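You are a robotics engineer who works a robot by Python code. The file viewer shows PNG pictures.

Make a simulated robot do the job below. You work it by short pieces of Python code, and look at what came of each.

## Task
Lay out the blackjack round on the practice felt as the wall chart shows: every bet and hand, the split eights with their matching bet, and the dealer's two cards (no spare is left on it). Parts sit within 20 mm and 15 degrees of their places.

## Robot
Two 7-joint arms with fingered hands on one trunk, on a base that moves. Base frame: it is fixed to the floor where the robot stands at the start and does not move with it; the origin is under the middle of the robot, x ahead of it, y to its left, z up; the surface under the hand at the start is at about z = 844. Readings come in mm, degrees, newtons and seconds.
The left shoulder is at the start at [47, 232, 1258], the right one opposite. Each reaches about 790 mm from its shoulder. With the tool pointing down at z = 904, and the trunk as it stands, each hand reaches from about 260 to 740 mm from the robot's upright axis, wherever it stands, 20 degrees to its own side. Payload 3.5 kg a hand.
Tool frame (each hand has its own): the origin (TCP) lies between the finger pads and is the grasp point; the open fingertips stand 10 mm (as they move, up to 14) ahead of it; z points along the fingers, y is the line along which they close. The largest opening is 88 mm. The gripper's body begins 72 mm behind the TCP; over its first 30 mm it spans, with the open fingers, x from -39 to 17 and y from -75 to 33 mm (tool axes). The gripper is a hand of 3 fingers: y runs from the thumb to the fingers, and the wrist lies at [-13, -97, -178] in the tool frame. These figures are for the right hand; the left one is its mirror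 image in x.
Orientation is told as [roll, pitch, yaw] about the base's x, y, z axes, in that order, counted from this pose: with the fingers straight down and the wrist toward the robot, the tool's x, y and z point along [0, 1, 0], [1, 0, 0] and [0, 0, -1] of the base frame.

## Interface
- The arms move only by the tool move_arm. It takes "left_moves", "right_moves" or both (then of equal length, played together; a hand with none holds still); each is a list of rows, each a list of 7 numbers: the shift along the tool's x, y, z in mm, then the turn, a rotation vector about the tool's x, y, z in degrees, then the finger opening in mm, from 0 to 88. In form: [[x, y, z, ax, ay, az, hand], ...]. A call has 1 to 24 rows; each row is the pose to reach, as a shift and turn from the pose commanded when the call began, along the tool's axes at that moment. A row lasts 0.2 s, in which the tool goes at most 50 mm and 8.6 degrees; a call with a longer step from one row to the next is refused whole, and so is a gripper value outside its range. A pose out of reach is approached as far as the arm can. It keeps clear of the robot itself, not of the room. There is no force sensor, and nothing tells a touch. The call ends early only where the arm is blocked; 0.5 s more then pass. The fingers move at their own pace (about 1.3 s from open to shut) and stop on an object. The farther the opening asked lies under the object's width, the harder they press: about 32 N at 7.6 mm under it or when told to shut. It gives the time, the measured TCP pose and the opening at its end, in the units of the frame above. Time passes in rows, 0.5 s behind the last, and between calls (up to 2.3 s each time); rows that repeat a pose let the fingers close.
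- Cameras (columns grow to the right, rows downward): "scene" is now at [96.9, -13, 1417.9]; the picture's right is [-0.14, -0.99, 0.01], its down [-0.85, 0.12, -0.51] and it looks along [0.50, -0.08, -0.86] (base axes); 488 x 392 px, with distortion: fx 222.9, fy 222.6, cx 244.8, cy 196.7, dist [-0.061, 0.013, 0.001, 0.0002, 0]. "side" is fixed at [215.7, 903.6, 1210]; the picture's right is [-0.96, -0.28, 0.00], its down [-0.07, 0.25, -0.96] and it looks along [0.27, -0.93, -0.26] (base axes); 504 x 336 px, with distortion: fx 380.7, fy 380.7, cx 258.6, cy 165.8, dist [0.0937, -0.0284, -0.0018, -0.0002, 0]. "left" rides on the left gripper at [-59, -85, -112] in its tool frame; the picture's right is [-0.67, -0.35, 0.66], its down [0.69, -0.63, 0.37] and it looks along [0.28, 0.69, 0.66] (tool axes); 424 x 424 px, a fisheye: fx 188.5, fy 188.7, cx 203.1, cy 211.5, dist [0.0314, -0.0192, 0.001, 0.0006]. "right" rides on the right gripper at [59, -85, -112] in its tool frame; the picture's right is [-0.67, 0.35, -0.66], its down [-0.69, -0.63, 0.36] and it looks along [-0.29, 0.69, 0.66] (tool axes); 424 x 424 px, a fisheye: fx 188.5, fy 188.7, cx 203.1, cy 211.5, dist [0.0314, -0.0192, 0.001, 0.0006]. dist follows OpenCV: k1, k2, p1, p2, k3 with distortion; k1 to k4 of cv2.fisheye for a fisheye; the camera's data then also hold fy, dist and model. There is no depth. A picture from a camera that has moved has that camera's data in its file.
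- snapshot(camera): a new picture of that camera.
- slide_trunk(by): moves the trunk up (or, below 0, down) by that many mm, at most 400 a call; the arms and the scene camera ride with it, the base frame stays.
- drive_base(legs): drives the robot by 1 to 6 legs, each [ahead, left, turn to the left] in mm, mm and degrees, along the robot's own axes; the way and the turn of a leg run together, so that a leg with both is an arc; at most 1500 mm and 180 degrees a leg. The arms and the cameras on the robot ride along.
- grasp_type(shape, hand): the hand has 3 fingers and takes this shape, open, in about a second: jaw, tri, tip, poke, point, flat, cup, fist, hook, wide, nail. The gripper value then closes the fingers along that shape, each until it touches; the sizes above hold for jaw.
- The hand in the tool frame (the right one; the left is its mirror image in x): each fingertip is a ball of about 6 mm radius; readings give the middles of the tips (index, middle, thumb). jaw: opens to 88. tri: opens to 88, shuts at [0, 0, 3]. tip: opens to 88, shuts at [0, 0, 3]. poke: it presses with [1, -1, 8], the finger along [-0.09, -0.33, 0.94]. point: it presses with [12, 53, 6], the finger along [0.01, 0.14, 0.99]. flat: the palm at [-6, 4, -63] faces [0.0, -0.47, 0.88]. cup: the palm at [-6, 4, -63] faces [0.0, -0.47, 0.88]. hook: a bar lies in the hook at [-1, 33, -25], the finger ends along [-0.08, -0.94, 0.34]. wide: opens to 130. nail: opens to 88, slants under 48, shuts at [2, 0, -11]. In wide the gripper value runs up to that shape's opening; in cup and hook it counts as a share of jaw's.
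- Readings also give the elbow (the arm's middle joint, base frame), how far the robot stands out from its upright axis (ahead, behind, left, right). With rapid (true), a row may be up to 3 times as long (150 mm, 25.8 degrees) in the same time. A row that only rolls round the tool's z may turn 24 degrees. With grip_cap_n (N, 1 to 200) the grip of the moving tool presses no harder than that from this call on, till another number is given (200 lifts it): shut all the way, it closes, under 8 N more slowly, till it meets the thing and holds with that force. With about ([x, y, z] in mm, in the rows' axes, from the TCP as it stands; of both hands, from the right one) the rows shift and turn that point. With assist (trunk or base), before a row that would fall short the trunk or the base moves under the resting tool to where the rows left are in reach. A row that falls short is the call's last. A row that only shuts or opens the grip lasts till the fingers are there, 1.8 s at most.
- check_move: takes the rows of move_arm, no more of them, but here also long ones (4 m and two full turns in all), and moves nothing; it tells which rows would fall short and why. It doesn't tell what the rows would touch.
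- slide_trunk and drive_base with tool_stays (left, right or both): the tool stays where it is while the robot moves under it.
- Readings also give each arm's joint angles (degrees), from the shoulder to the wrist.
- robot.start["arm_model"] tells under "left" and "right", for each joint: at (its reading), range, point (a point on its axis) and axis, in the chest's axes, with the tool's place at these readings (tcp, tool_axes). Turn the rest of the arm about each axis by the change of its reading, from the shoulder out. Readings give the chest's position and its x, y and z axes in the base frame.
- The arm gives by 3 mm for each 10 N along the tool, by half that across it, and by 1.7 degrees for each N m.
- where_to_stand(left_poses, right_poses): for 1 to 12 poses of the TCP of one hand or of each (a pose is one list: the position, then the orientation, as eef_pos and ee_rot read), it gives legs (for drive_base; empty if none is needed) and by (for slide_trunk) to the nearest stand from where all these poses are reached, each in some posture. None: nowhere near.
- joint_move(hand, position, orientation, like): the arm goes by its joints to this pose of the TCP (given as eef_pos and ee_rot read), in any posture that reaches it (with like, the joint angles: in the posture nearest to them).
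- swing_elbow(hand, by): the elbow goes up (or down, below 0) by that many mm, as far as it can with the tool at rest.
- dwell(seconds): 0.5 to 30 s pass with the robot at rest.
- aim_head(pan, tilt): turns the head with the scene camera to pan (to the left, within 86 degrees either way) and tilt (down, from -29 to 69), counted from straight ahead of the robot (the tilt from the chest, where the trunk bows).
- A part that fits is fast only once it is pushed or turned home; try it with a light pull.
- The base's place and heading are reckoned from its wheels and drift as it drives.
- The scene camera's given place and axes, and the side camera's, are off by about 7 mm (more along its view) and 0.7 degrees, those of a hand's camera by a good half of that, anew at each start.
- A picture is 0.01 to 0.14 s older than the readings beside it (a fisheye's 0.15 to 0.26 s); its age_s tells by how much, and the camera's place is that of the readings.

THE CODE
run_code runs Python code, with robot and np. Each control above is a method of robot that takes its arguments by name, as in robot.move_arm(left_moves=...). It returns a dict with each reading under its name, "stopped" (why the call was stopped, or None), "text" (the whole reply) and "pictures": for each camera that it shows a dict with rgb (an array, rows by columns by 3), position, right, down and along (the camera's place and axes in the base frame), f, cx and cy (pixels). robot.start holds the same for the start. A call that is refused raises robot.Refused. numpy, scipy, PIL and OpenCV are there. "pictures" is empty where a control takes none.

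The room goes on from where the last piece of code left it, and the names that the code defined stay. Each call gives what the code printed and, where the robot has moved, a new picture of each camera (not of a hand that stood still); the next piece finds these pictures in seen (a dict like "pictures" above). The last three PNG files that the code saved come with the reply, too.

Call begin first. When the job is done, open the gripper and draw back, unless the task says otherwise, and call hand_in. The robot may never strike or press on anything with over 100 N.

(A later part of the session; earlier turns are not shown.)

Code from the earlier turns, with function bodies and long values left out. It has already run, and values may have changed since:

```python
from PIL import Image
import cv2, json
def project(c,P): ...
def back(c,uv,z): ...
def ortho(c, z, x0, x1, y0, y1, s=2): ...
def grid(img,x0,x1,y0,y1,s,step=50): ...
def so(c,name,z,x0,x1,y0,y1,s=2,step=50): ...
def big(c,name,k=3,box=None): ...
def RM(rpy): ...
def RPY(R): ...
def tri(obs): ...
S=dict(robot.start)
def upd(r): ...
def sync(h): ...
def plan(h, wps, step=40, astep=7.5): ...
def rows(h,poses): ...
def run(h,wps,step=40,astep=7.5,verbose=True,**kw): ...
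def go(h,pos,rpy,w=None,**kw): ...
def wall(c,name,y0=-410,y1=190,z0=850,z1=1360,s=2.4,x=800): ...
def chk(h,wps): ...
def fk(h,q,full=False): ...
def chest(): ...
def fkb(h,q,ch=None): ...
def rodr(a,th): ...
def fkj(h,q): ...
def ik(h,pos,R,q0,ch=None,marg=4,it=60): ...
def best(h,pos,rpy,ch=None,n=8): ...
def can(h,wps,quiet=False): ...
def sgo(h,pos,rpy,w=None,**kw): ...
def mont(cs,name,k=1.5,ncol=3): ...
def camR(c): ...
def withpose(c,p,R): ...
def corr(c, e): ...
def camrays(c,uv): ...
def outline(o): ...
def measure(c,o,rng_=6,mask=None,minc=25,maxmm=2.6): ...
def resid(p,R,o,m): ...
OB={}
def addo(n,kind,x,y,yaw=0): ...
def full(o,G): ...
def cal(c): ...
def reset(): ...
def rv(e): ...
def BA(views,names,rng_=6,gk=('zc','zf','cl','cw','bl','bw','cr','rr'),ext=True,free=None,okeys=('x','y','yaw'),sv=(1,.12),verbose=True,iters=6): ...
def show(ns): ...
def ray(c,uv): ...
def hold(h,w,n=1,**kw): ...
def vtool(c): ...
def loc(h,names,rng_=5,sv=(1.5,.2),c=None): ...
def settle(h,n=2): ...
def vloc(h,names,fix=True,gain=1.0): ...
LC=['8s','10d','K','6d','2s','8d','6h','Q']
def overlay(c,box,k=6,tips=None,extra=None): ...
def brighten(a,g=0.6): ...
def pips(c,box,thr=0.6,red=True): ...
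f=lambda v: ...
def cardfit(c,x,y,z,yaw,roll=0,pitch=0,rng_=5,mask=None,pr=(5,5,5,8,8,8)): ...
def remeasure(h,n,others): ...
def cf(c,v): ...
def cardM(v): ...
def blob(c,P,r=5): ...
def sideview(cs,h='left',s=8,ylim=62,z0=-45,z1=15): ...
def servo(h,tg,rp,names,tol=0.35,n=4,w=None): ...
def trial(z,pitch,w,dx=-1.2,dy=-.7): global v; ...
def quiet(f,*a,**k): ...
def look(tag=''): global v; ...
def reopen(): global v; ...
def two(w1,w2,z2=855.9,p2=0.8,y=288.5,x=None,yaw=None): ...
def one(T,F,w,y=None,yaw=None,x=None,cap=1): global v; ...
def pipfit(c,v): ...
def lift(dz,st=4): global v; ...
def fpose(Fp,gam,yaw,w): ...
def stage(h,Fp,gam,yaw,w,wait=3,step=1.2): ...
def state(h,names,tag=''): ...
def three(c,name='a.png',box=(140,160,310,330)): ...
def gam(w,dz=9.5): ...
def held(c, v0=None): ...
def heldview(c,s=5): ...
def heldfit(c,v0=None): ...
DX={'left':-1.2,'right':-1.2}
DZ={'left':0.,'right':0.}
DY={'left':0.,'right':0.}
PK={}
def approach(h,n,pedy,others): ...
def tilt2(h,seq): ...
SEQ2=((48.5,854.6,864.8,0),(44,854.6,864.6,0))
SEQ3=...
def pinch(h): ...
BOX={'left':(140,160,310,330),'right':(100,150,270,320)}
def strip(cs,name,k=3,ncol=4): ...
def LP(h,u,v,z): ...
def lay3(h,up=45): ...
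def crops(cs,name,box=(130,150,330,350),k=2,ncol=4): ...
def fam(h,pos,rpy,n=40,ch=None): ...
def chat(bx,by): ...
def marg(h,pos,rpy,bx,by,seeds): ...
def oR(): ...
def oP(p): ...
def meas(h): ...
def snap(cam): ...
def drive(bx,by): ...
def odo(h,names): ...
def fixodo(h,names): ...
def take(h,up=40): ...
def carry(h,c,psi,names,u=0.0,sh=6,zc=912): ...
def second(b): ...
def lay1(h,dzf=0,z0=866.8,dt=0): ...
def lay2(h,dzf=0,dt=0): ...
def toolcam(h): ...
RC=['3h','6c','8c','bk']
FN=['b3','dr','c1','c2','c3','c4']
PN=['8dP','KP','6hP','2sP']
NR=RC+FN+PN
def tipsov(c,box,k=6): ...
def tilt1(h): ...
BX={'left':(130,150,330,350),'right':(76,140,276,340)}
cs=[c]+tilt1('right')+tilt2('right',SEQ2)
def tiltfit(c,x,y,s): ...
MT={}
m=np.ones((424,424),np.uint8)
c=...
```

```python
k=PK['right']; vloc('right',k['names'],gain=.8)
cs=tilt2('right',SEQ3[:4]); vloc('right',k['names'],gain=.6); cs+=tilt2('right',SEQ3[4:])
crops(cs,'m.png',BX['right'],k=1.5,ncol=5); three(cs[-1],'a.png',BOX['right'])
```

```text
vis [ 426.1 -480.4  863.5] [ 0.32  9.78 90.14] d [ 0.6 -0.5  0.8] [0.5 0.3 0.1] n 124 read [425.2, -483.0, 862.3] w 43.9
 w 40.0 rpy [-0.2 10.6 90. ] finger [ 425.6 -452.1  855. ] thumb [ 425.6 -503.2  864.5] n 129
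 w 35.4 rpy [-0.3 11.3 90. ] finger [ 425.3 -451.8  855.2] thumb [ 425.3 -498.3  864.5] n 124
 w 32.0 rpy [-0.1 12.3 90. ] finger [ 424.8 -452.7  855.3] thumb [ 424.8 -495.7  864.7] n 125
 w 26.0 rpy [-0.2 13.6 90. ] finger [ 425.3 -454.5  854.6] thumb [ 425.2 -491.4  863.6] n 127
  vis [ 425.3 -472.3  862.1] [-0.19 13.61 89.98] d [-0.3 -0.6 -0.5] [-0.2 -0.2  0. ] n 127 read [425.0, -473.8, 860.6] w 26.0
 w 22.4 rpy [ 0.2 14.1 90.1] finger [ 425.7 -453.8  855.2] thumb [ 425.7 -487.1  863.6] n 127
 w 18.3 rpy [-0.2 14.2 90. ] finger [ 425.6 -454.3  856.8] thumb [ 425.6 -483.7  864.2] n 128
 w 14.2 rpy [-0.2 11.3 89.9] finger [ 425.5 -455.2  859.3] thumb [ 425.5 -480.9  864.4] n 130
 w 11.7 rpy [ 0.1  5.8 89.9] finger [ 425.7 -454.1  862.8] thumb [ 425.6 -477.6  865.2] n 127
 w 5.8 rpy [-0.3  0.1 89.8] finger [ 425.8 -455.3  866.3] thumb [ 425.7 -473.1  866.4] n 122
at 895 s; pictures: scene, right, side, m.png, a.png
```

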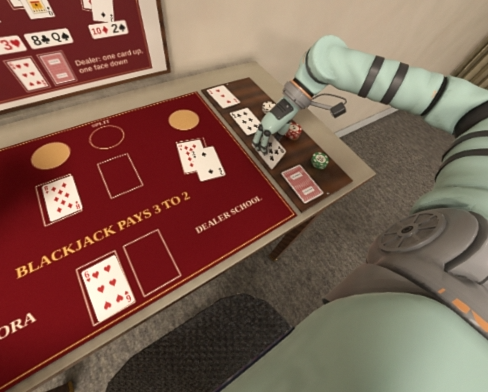

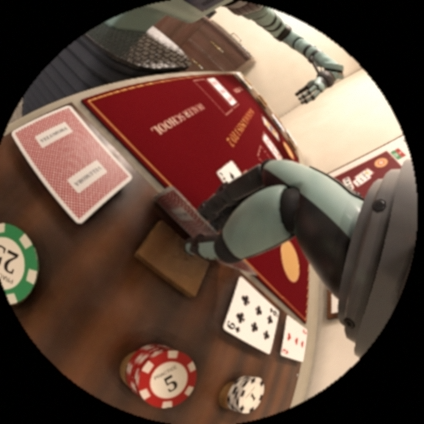

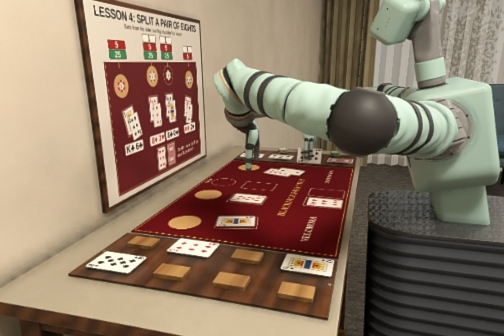

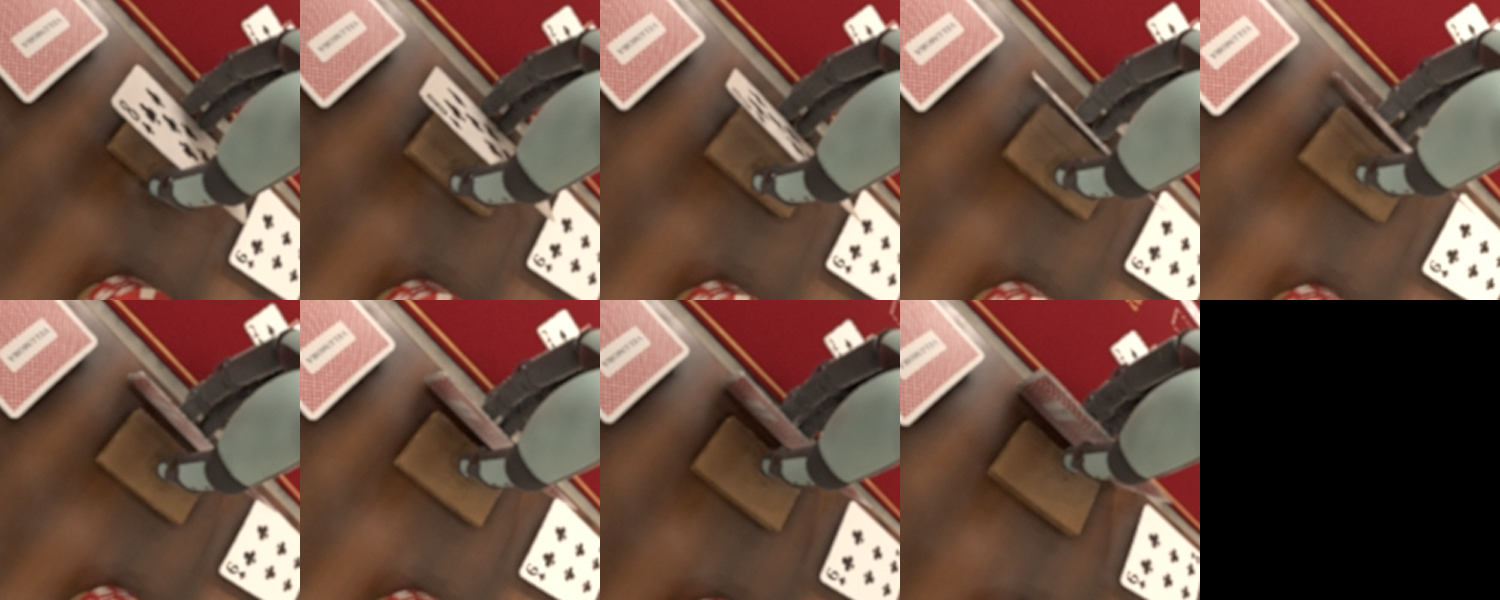

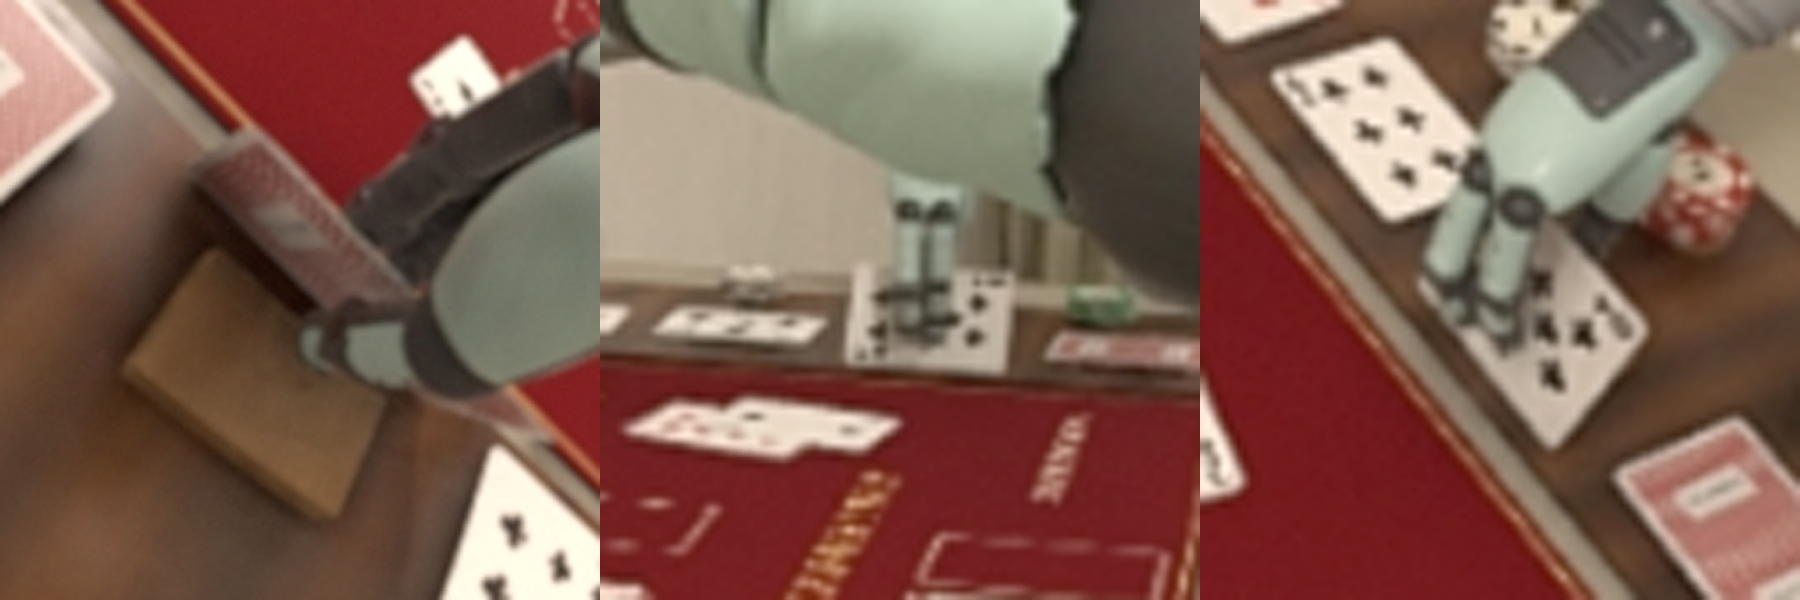

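```python
c=take('right',50); RC.remove('8c'); NR=RC+FN+PN; Image.fromarray(heldview(c)).save('h.png')
crops([c],'m.png',BX['right'],k=3,ncol=1)
```

```text
w 0.2 rpy [-0.3  0.1 89.8] finger [ 426.2 -454.5  866.4] thumb [ 426.2 -466.7  866.4] n 125
[[7.0, 5.1, 3.6], [-7.3, 6.0, 3.0], [-0.3, -5.2, 2.7]]
depth 21.226333500061514
 w 0.2 rpy [-0.1 -0.1 89.8] finger [ 425.5 -454.4  915.2] thumb [ 425.5 -466.6  915.2] n 123
at 899 s; pictures: scene, right, side, h.png, m.png
```

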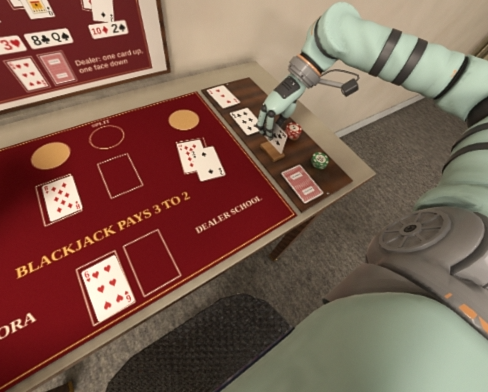

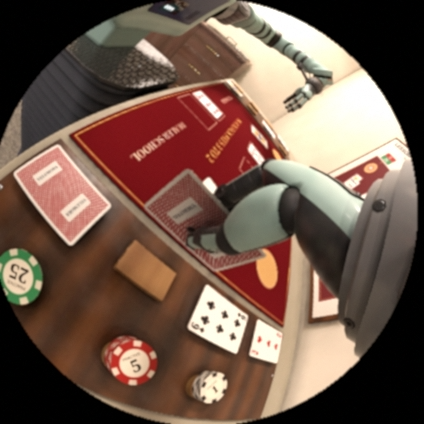

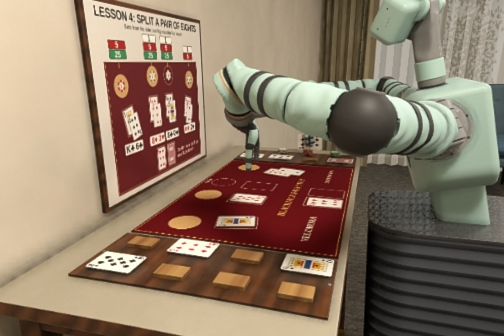

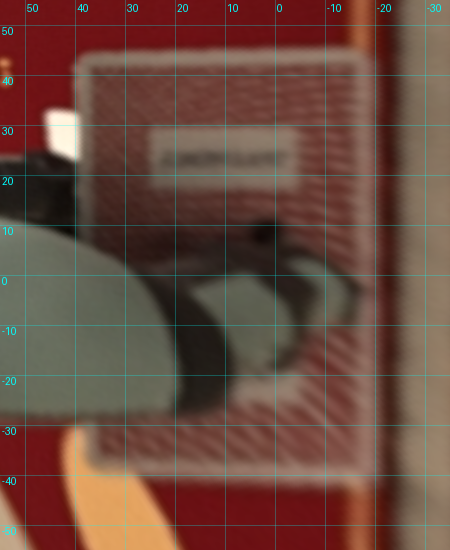

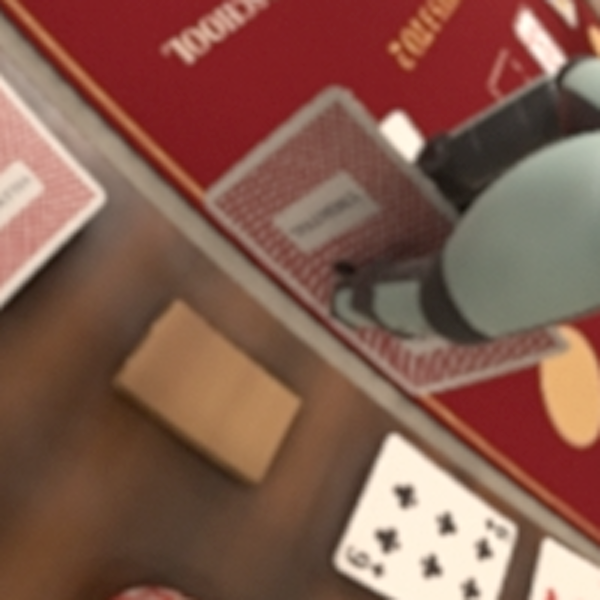

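```python
sgo('right',[480,-300,920],[0,-3,90],0,step=25,verbose=False)
c=carry('right',(527.3,-150.7),0,NR,u=1)
cs=[c]+lay1('right',0,867.0); crops(cs,'m.png',BX['right'],k=1.8,ncol=5); three(cs[-1],'a.png',BOX['right'])
```

```text
q [64.0, 68.5, -37.3, 108.7, 134.8, -85.6, -16.0] elbow [288.3, -606.4, 1036.6]
elbow [379.1, -478.4, 1010.7] [79.0, 40.8, -48.1, 91.8, 118.6, -80.2, -7.3]
  vis [ 526.7 -129.6  880.9] [  0.22 -11.79  90.42] d [-1.6  0.4  0.7] [-0.2  0.2  0.5] n 107 read [528.4, -133.7, 881.4] w 0.2
elbow [363.3, -484.1, 976.9]
down [ 528.1 -130.   867. ]
 w 8.7 rpy [ -0.  -12.2  90. ] finger [ 527.8 -124.5  863.5] thumb [ 527.8 -144.7  859.1] n 99
 w 15.0 rpy [-0.2 -6.5 90. ] finger [ 528.3 -124.   858.2] thumb [ 528.3 -150.9  855.1] n 89
 w 23.6 rpy [-0.1 -0.1 90. ] finger [ 529.  -122.2  853.8] thumb [ 529.  -157.8  853.7] n 106
at 914 s; pictures: scene, right, side, m.png, a.png
```

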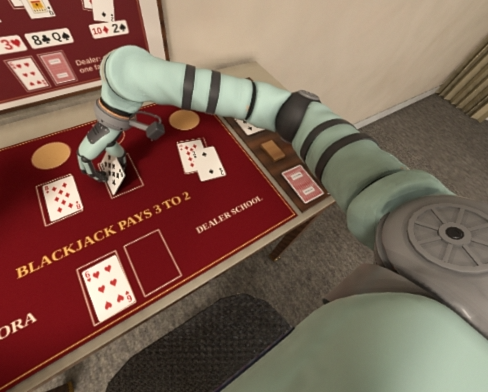

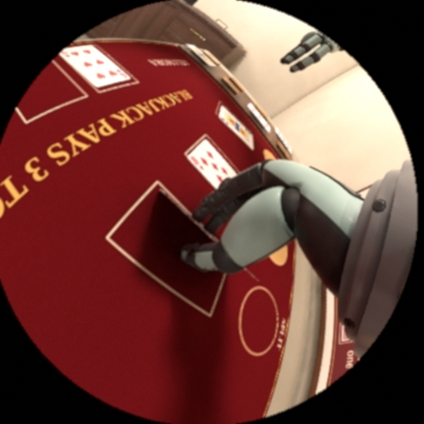

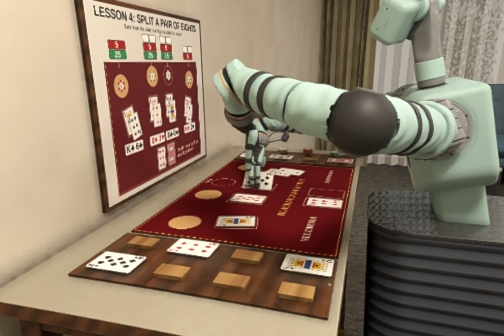

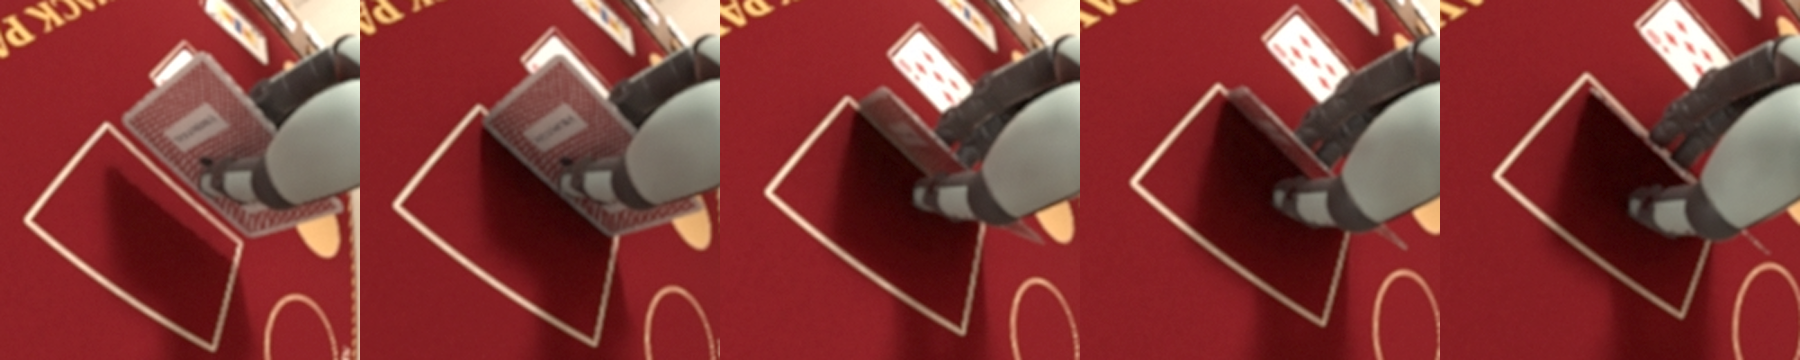

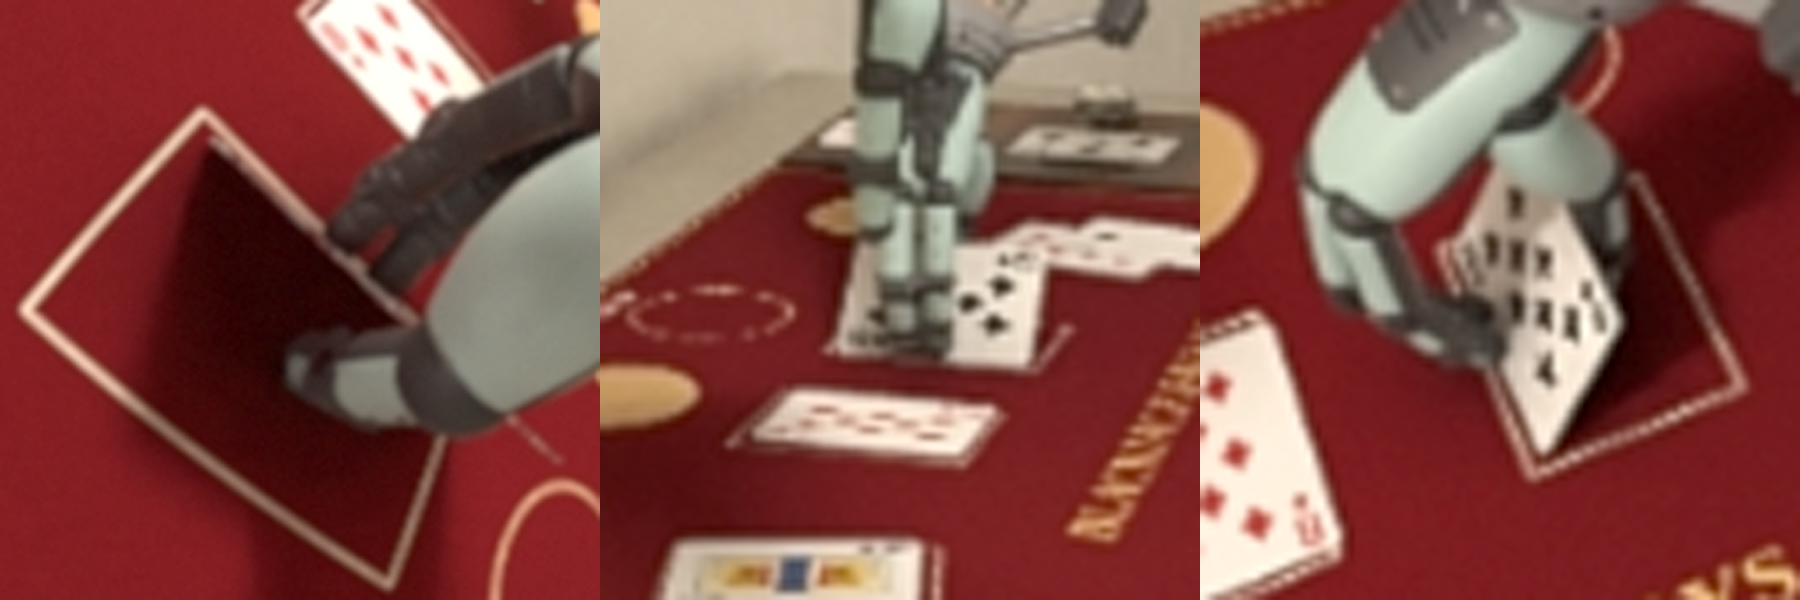

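```python
cs=lay2('right',-0.6); c=lay3('right'); crops(cs+[c],'m.png',BX['right'],k=2,ncol=4); print(S['right_elbow'])
Image.fromarray(np.array(grid(ortho(cal(c),847,440,620,-230,-80,4),440,620,-230,-80,4,20))).save('o.png')
```

```text
w 29.4 rpy [-0.2 -0.1 90. ] finger [ 528.2 -122.7  852.1] thumb [ 528.2 -164.1  852. ] n 104
 w 39.4 rpy [-0.2 -0.2 90. ] finger [ 528.1 -122.2  851.6] thumb [ 528.1 -173.6  851.4] n 96
 w 44.7 rpy [-0.2 -0.3 90. ] finger [ 527.8 -122.6  852.1] thumb [ 527.8 -179.3  851.8] n 90
 w 49.6 rpy [-0.3 -0.3 90. ] finger [ 528.5 -122.9  852.2] thumb [ 528.5 -184.4  851.9] n 85
 w 55.1 rpy [-0.2 -0.2 89.9] finger [ 527.7 -123.3  852.1] thumb [ 527.6 -190.4  851.9] n 85
 w 64.0 rpy [-0.3 -0.2 90. ] finger [ 528.1 -123.3  852.2] thumb [ 528.1 -199.3  851.9] n 84
[374.4, -494.5, 1019.0]
at 926 s; pictures: scene, right, side, m.png, o.png
```

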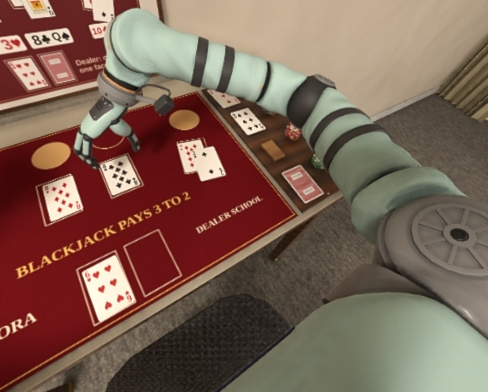

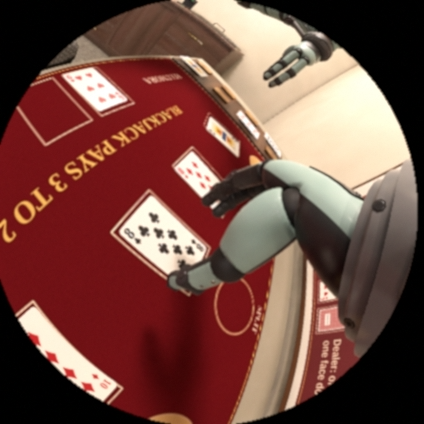

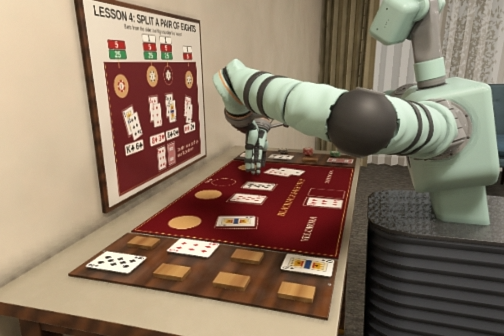

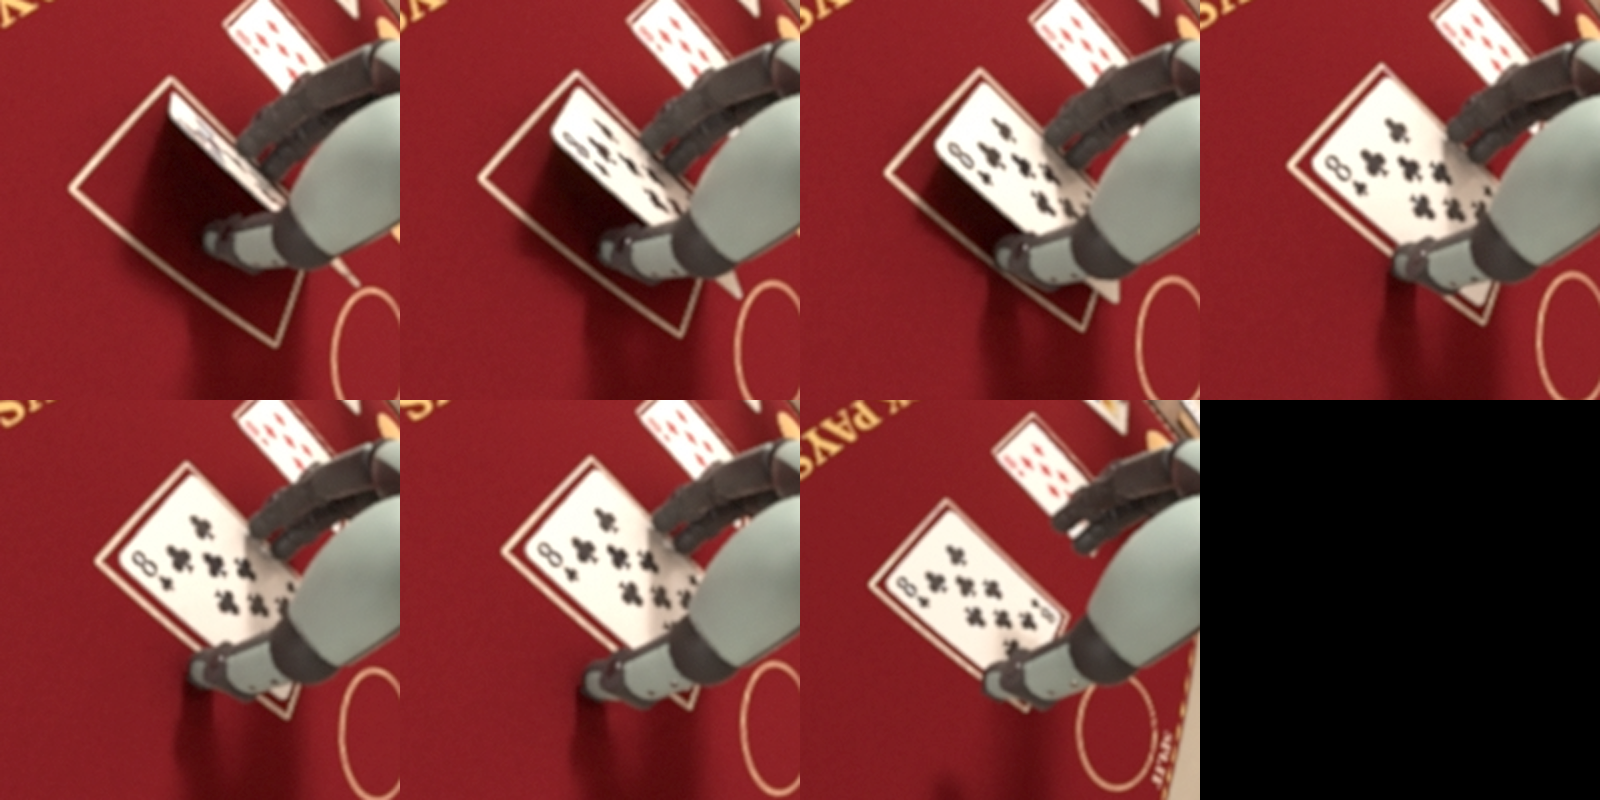

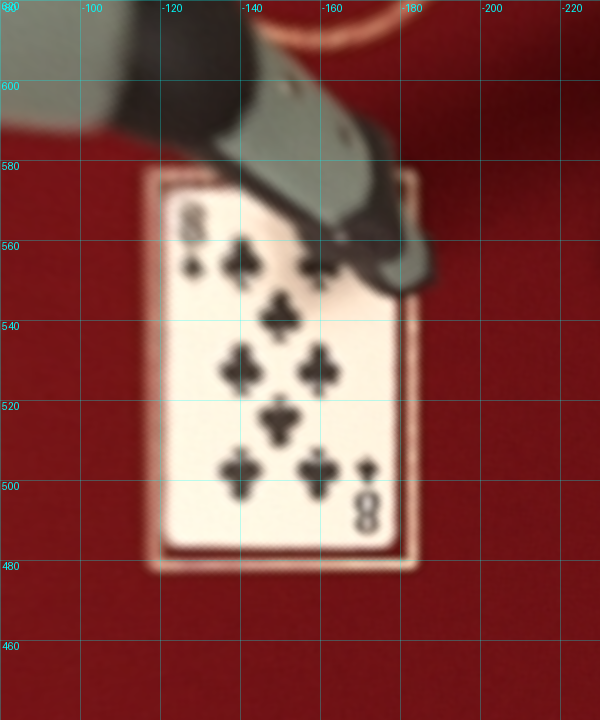

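```python
OB['8cP']=dict(kind='card',x=528,y=-149.9,yaw=0,z=846.9); NR=RC+FN+PN
sgo('right',[530,-330,925],[0,0,90],64,step=30,verbose=False)
sgo('left',[430,330,1000],[0,0,-60],64,step=35,verbose=False)
sgo('right',[537,-480,912],[0,-1.8,89],64,step=25,verbose=False); vloc('right',NR)
c=approach('right','6c',-482.7,NR); cs=[c]+tilt1('right')+tilt2('right',SEQ2); crops(cs,'m.png',BX['right'],ncol=3); tiltfit(cs[-1],537,-480,1)
```

```text
q [70.3, 65.6, -41.3, 94.7, 138.7, -93.7, -20.3] elbow [305.0, -589.4, 1044.1]
   q [100.0, 117.5, -87.8, 97.0, 164.5, -84.9, -40.6] elbow [101.1, 385.7, 1177.9]
   q [61.5, 75.4, -35.5, 78.4, 153.2, -106.0, -38.7] elbow [260.6, -625.3, 1052.6]
  vis [ 534.5 -478.6  912.8] [ 0.65 -1.44 88.83] d [-2.5  1.4  0.8] [-0.4  0.7 -0.1] n 90 read [535.6, -482.0, 913.0] w 62.1
straddle [ 536.6 -486.9  858.6] [ 0.2 -1.8 90. ] elbow [264.2, -622.6, 1024.4]
 w 54.4 rpy [-0.2 -2.4 90. ] finger [ 536.9 -454.1  856. ] thumb [ 537.  -520.4  853.2] n 43
 w 49.8 rpy [ 0.3 -2.6 90. ] finger [ 536.9 -454.1  857.1] thumb [ 536.9 -515.9  854.2] n 43
 w 47.8 rpy [ 0.2 -1.2 89.9] finger [ 537.9 -453.3  855.1] thumb [ 537.8 -513.1  853.9] n 53
 w 47.8 rpy [-0.2  9.4 89.8] finger [ 537.7 -453.4  855.3] thumb [ 537.4 -512.4  865.1] n 59
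 w 44.3 rpy [ 0.2  9.8 89.8] finger [ 537.  -453.3  855.4] thumb [ 536.8 -508.8  865. ] n 65
card [ 536.4 -476.9  862.3  -28.7   -0.1   -0.9] 18 low [ 536.8 -451.7  848.4] high [ 536.  -502.2  876.1]
at 951 s; pictures: scene, right, left, side, m.png
```

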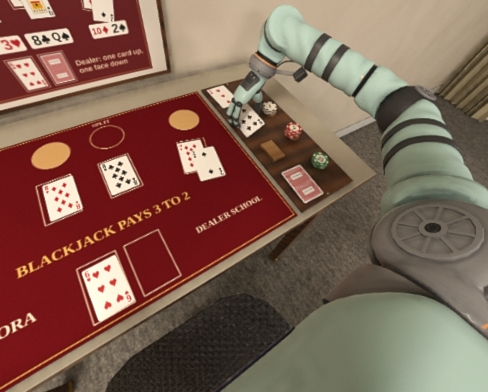

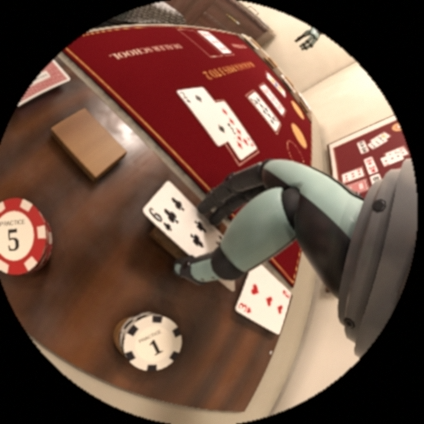

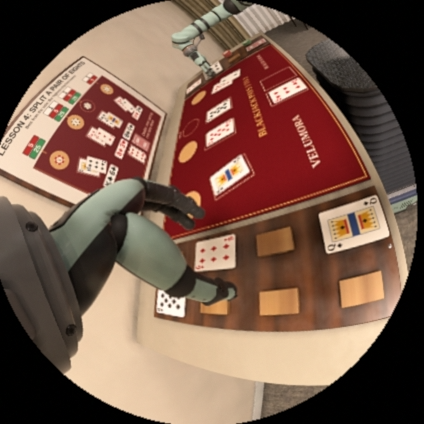

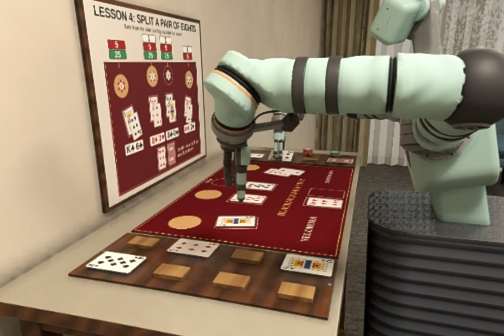

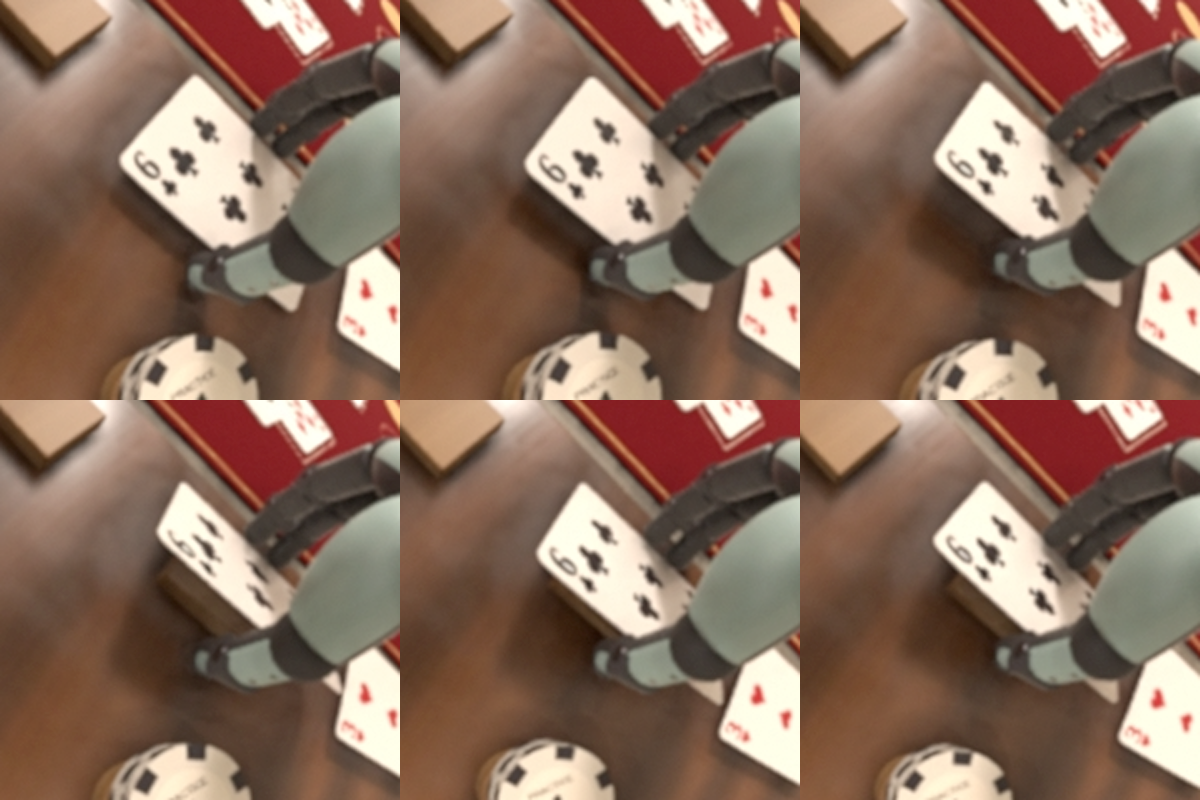

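```python
def finish(h):
    k=PK[h]; quiet(vloc,h,k['names'],gain=.7)
    cs=tilt2(h,SEQ3[:4]); quiet(vloc,h,k['names'],gain=.6); cs+=tilt2(h,SEQ3[4:]); c=take(h,50)
    crops(cs+[c],'m.png',BX[h],k=1.5,ncol=5); Image.fromarray(heldview(c)).save('h.png'); return c
c=finish('right'); RC.remove('6c'); NR=RC+FN+PN
```

```text
w 40.7 rpy [-0.2 10.1 89.8] finger [ 536.9 -452.6  855.3] thumb [ 536.7 -504.5  864.6] n 65
 w 38.6 rpy [-0.2 11.4 89.8] finger [ 536.9 -451.8  855.5] thumb [ 536.7 -501.4  865.5] n 64
 w 37.3 rpy [-0.1 12.3 89.8] finger [ 536.8 -450.3  855.1] thumb [ 536.7 -498.5  865.5] n 67
 w 30.1 rpy [-0.3 13.5 89.8] finger [ 536.3 -452.2  855.5] thumb [ 536.2 -493.2  865.3] n 69
 w 29.1 rpy [ 0.1 14.  90.4] finger [ 537.2 -450.4  854.6] thumb [ 537.5 -490.3  864.6] n 76
 w 21.6 rpy [-0.  14.8 90.4] finger [ 537.1 -452.5  856.3] thumb [ 537.3 -485.   864.9] n 77
 w 19.1 rpy [-0.2 11.7 90.3] finger [ 536.9 -452.6  858.5] thumb [ 537.  -483.   864.8] n 69
 w 18.1 rpy [ 0.2  6.2 90.2] finger [ 536.8 -451.1  863.6] thumb [ 536.9 -481.   866.8] n 67
 w 9.3 rpy [ 0.1 -0.  90.2] finger [ 537.1 -453.8  866.1] thumb [ 537.2 -475.1  866. ] n 58
 w 0.0 rpy [ 0.1  0.1 90.2] finger [ 537.4 -455.4  866.2] thumb [ 537.5 -467.4  866.2] n 60
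[[8.3, 4.2, 3.1], [-7.0, 2.4, 4.3], [0.9, -5.6, 2.3]]
depth 21.01465840229423
 w 0.0 rpy [ 0.1 -0.  90.3] finger [ 537.4 -455.   916.5] thumb [ 537.5 -467.   916.5] n 61
at 972 s; pictures: scene, right, side, m.png, h.png
```

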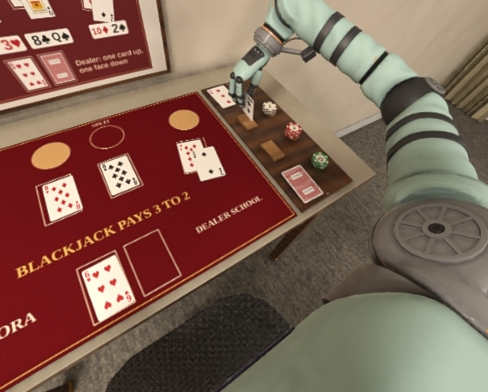

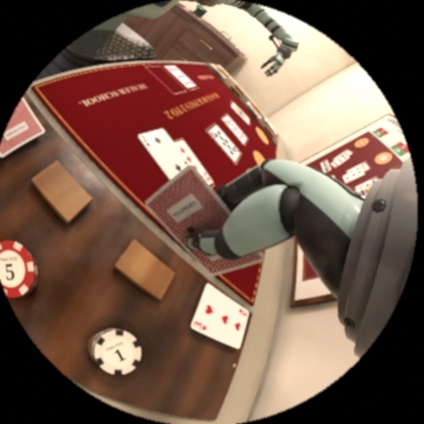

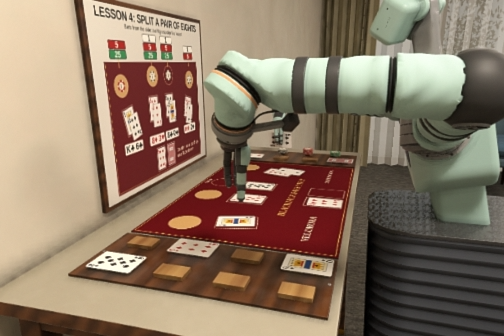

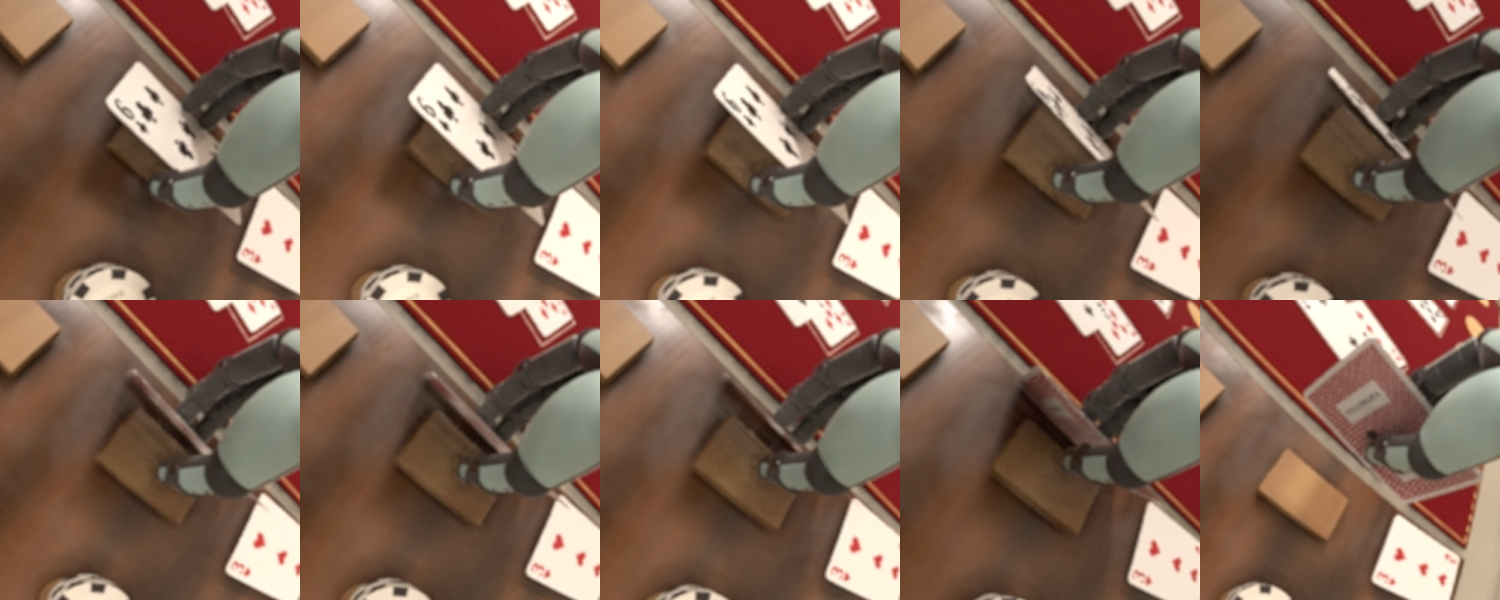

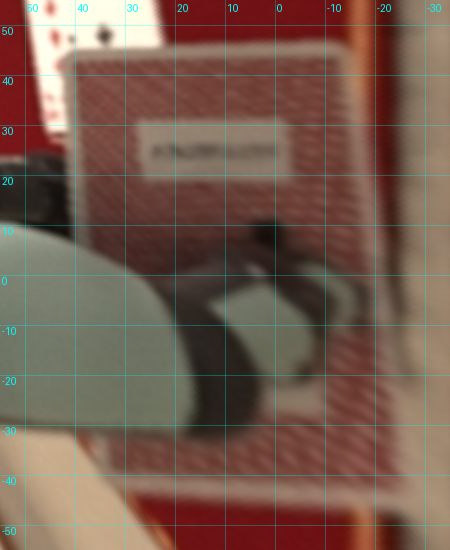

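```python
NA=LC+RC+FN+PN; print(NA)
sgo('right',[500,-250,925],[0,-3,92],0,step=25,verbose=False)
sgo('right',[490,-50,925],[0,-3,97],0,step=25,verbose=False)
t=second('b1')+[2,-3]; print(t)
c=carry('right',t,14.5,NA,u=1.5,sh=10); three(c,'a.png',BOX['right'])
```

```text
['8s', '6d', 'Q', '3h', 'bk', 'b3', 'dr', 'c1', 'c2', 'c3', 'c4', '8dP', 'KP', '6hP', '2sP']
   q [71.1, 59.2, -41.6, 102.9, 131.5, -87.3, -12.9] elbow [327.3, -567.1, 1026.5]
   q [86.7, 30.2, -53.0, 89.2, 117.8, -82.2, -2.6] elbow [397.5, -412.6, 1028.1]
[481.85486367  95.18545932]
elbow [379.6, -250.8, 1037.8] [96.4, 0.5, -52.3, 53.2, 115.8, -79.3, -18.8]
  vis [478.5 111.3 880.1] [  0.14 -11.96 104.44] d [-0.6 -0.4 -0.1] [-0.1  0.1 -0. ] n 48 read [480.0, 110.5, 879.3] w 0.0
elbow [379.8, -262.1, 1001.2]
at 983 s; pictures: scene, right, side, a.png
```

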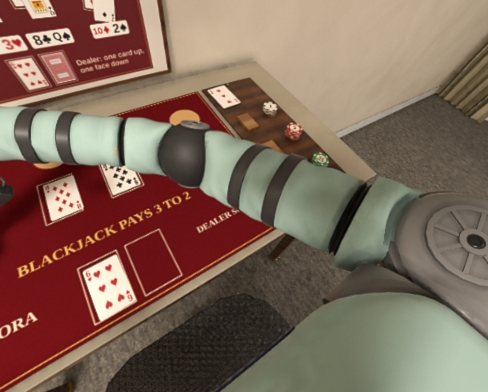

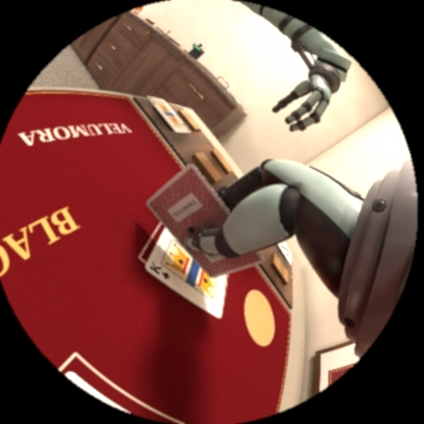

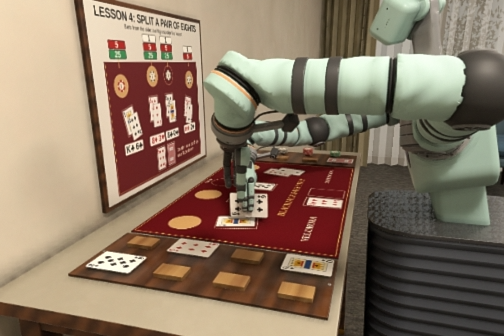

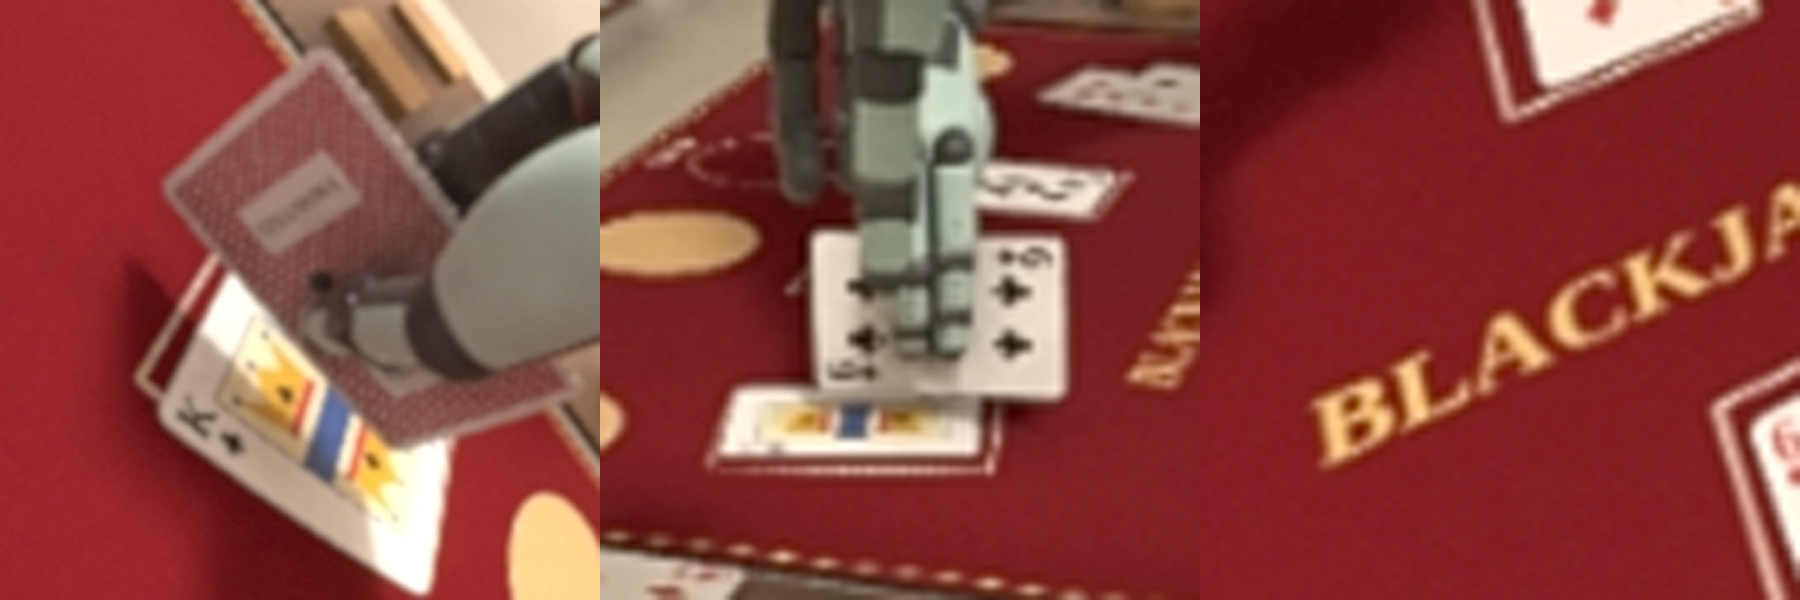

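```python
cs=[c]+lay1('right',0.8,867.2,dt=0.5); crops(cs,'m.png',BX['right'],k=1.8,ncol=5); three(cs[-1],'a.png',BOX['right'])
```

```text
down [478.7 111.4 868.7]
 w 8.8 rpy [  0.  -12.  104.4] finger [477.8 116.6 864.1] thumb [482.8  96.9 859.7] n 41
 w 14.4 rpy [ -0.2  -5.8 104.5] finger [477.7 117.3 859. ] thumb [484.2  91.8 856.4] n 47
 w 20.1 rpy [ -0.1   0.8 104.5] finger [477.8 117.3 854.7] thumb [485.9  86.2 855.2] n 54
at 990 s; pictures: scene, right, side, m.png, a.png
```

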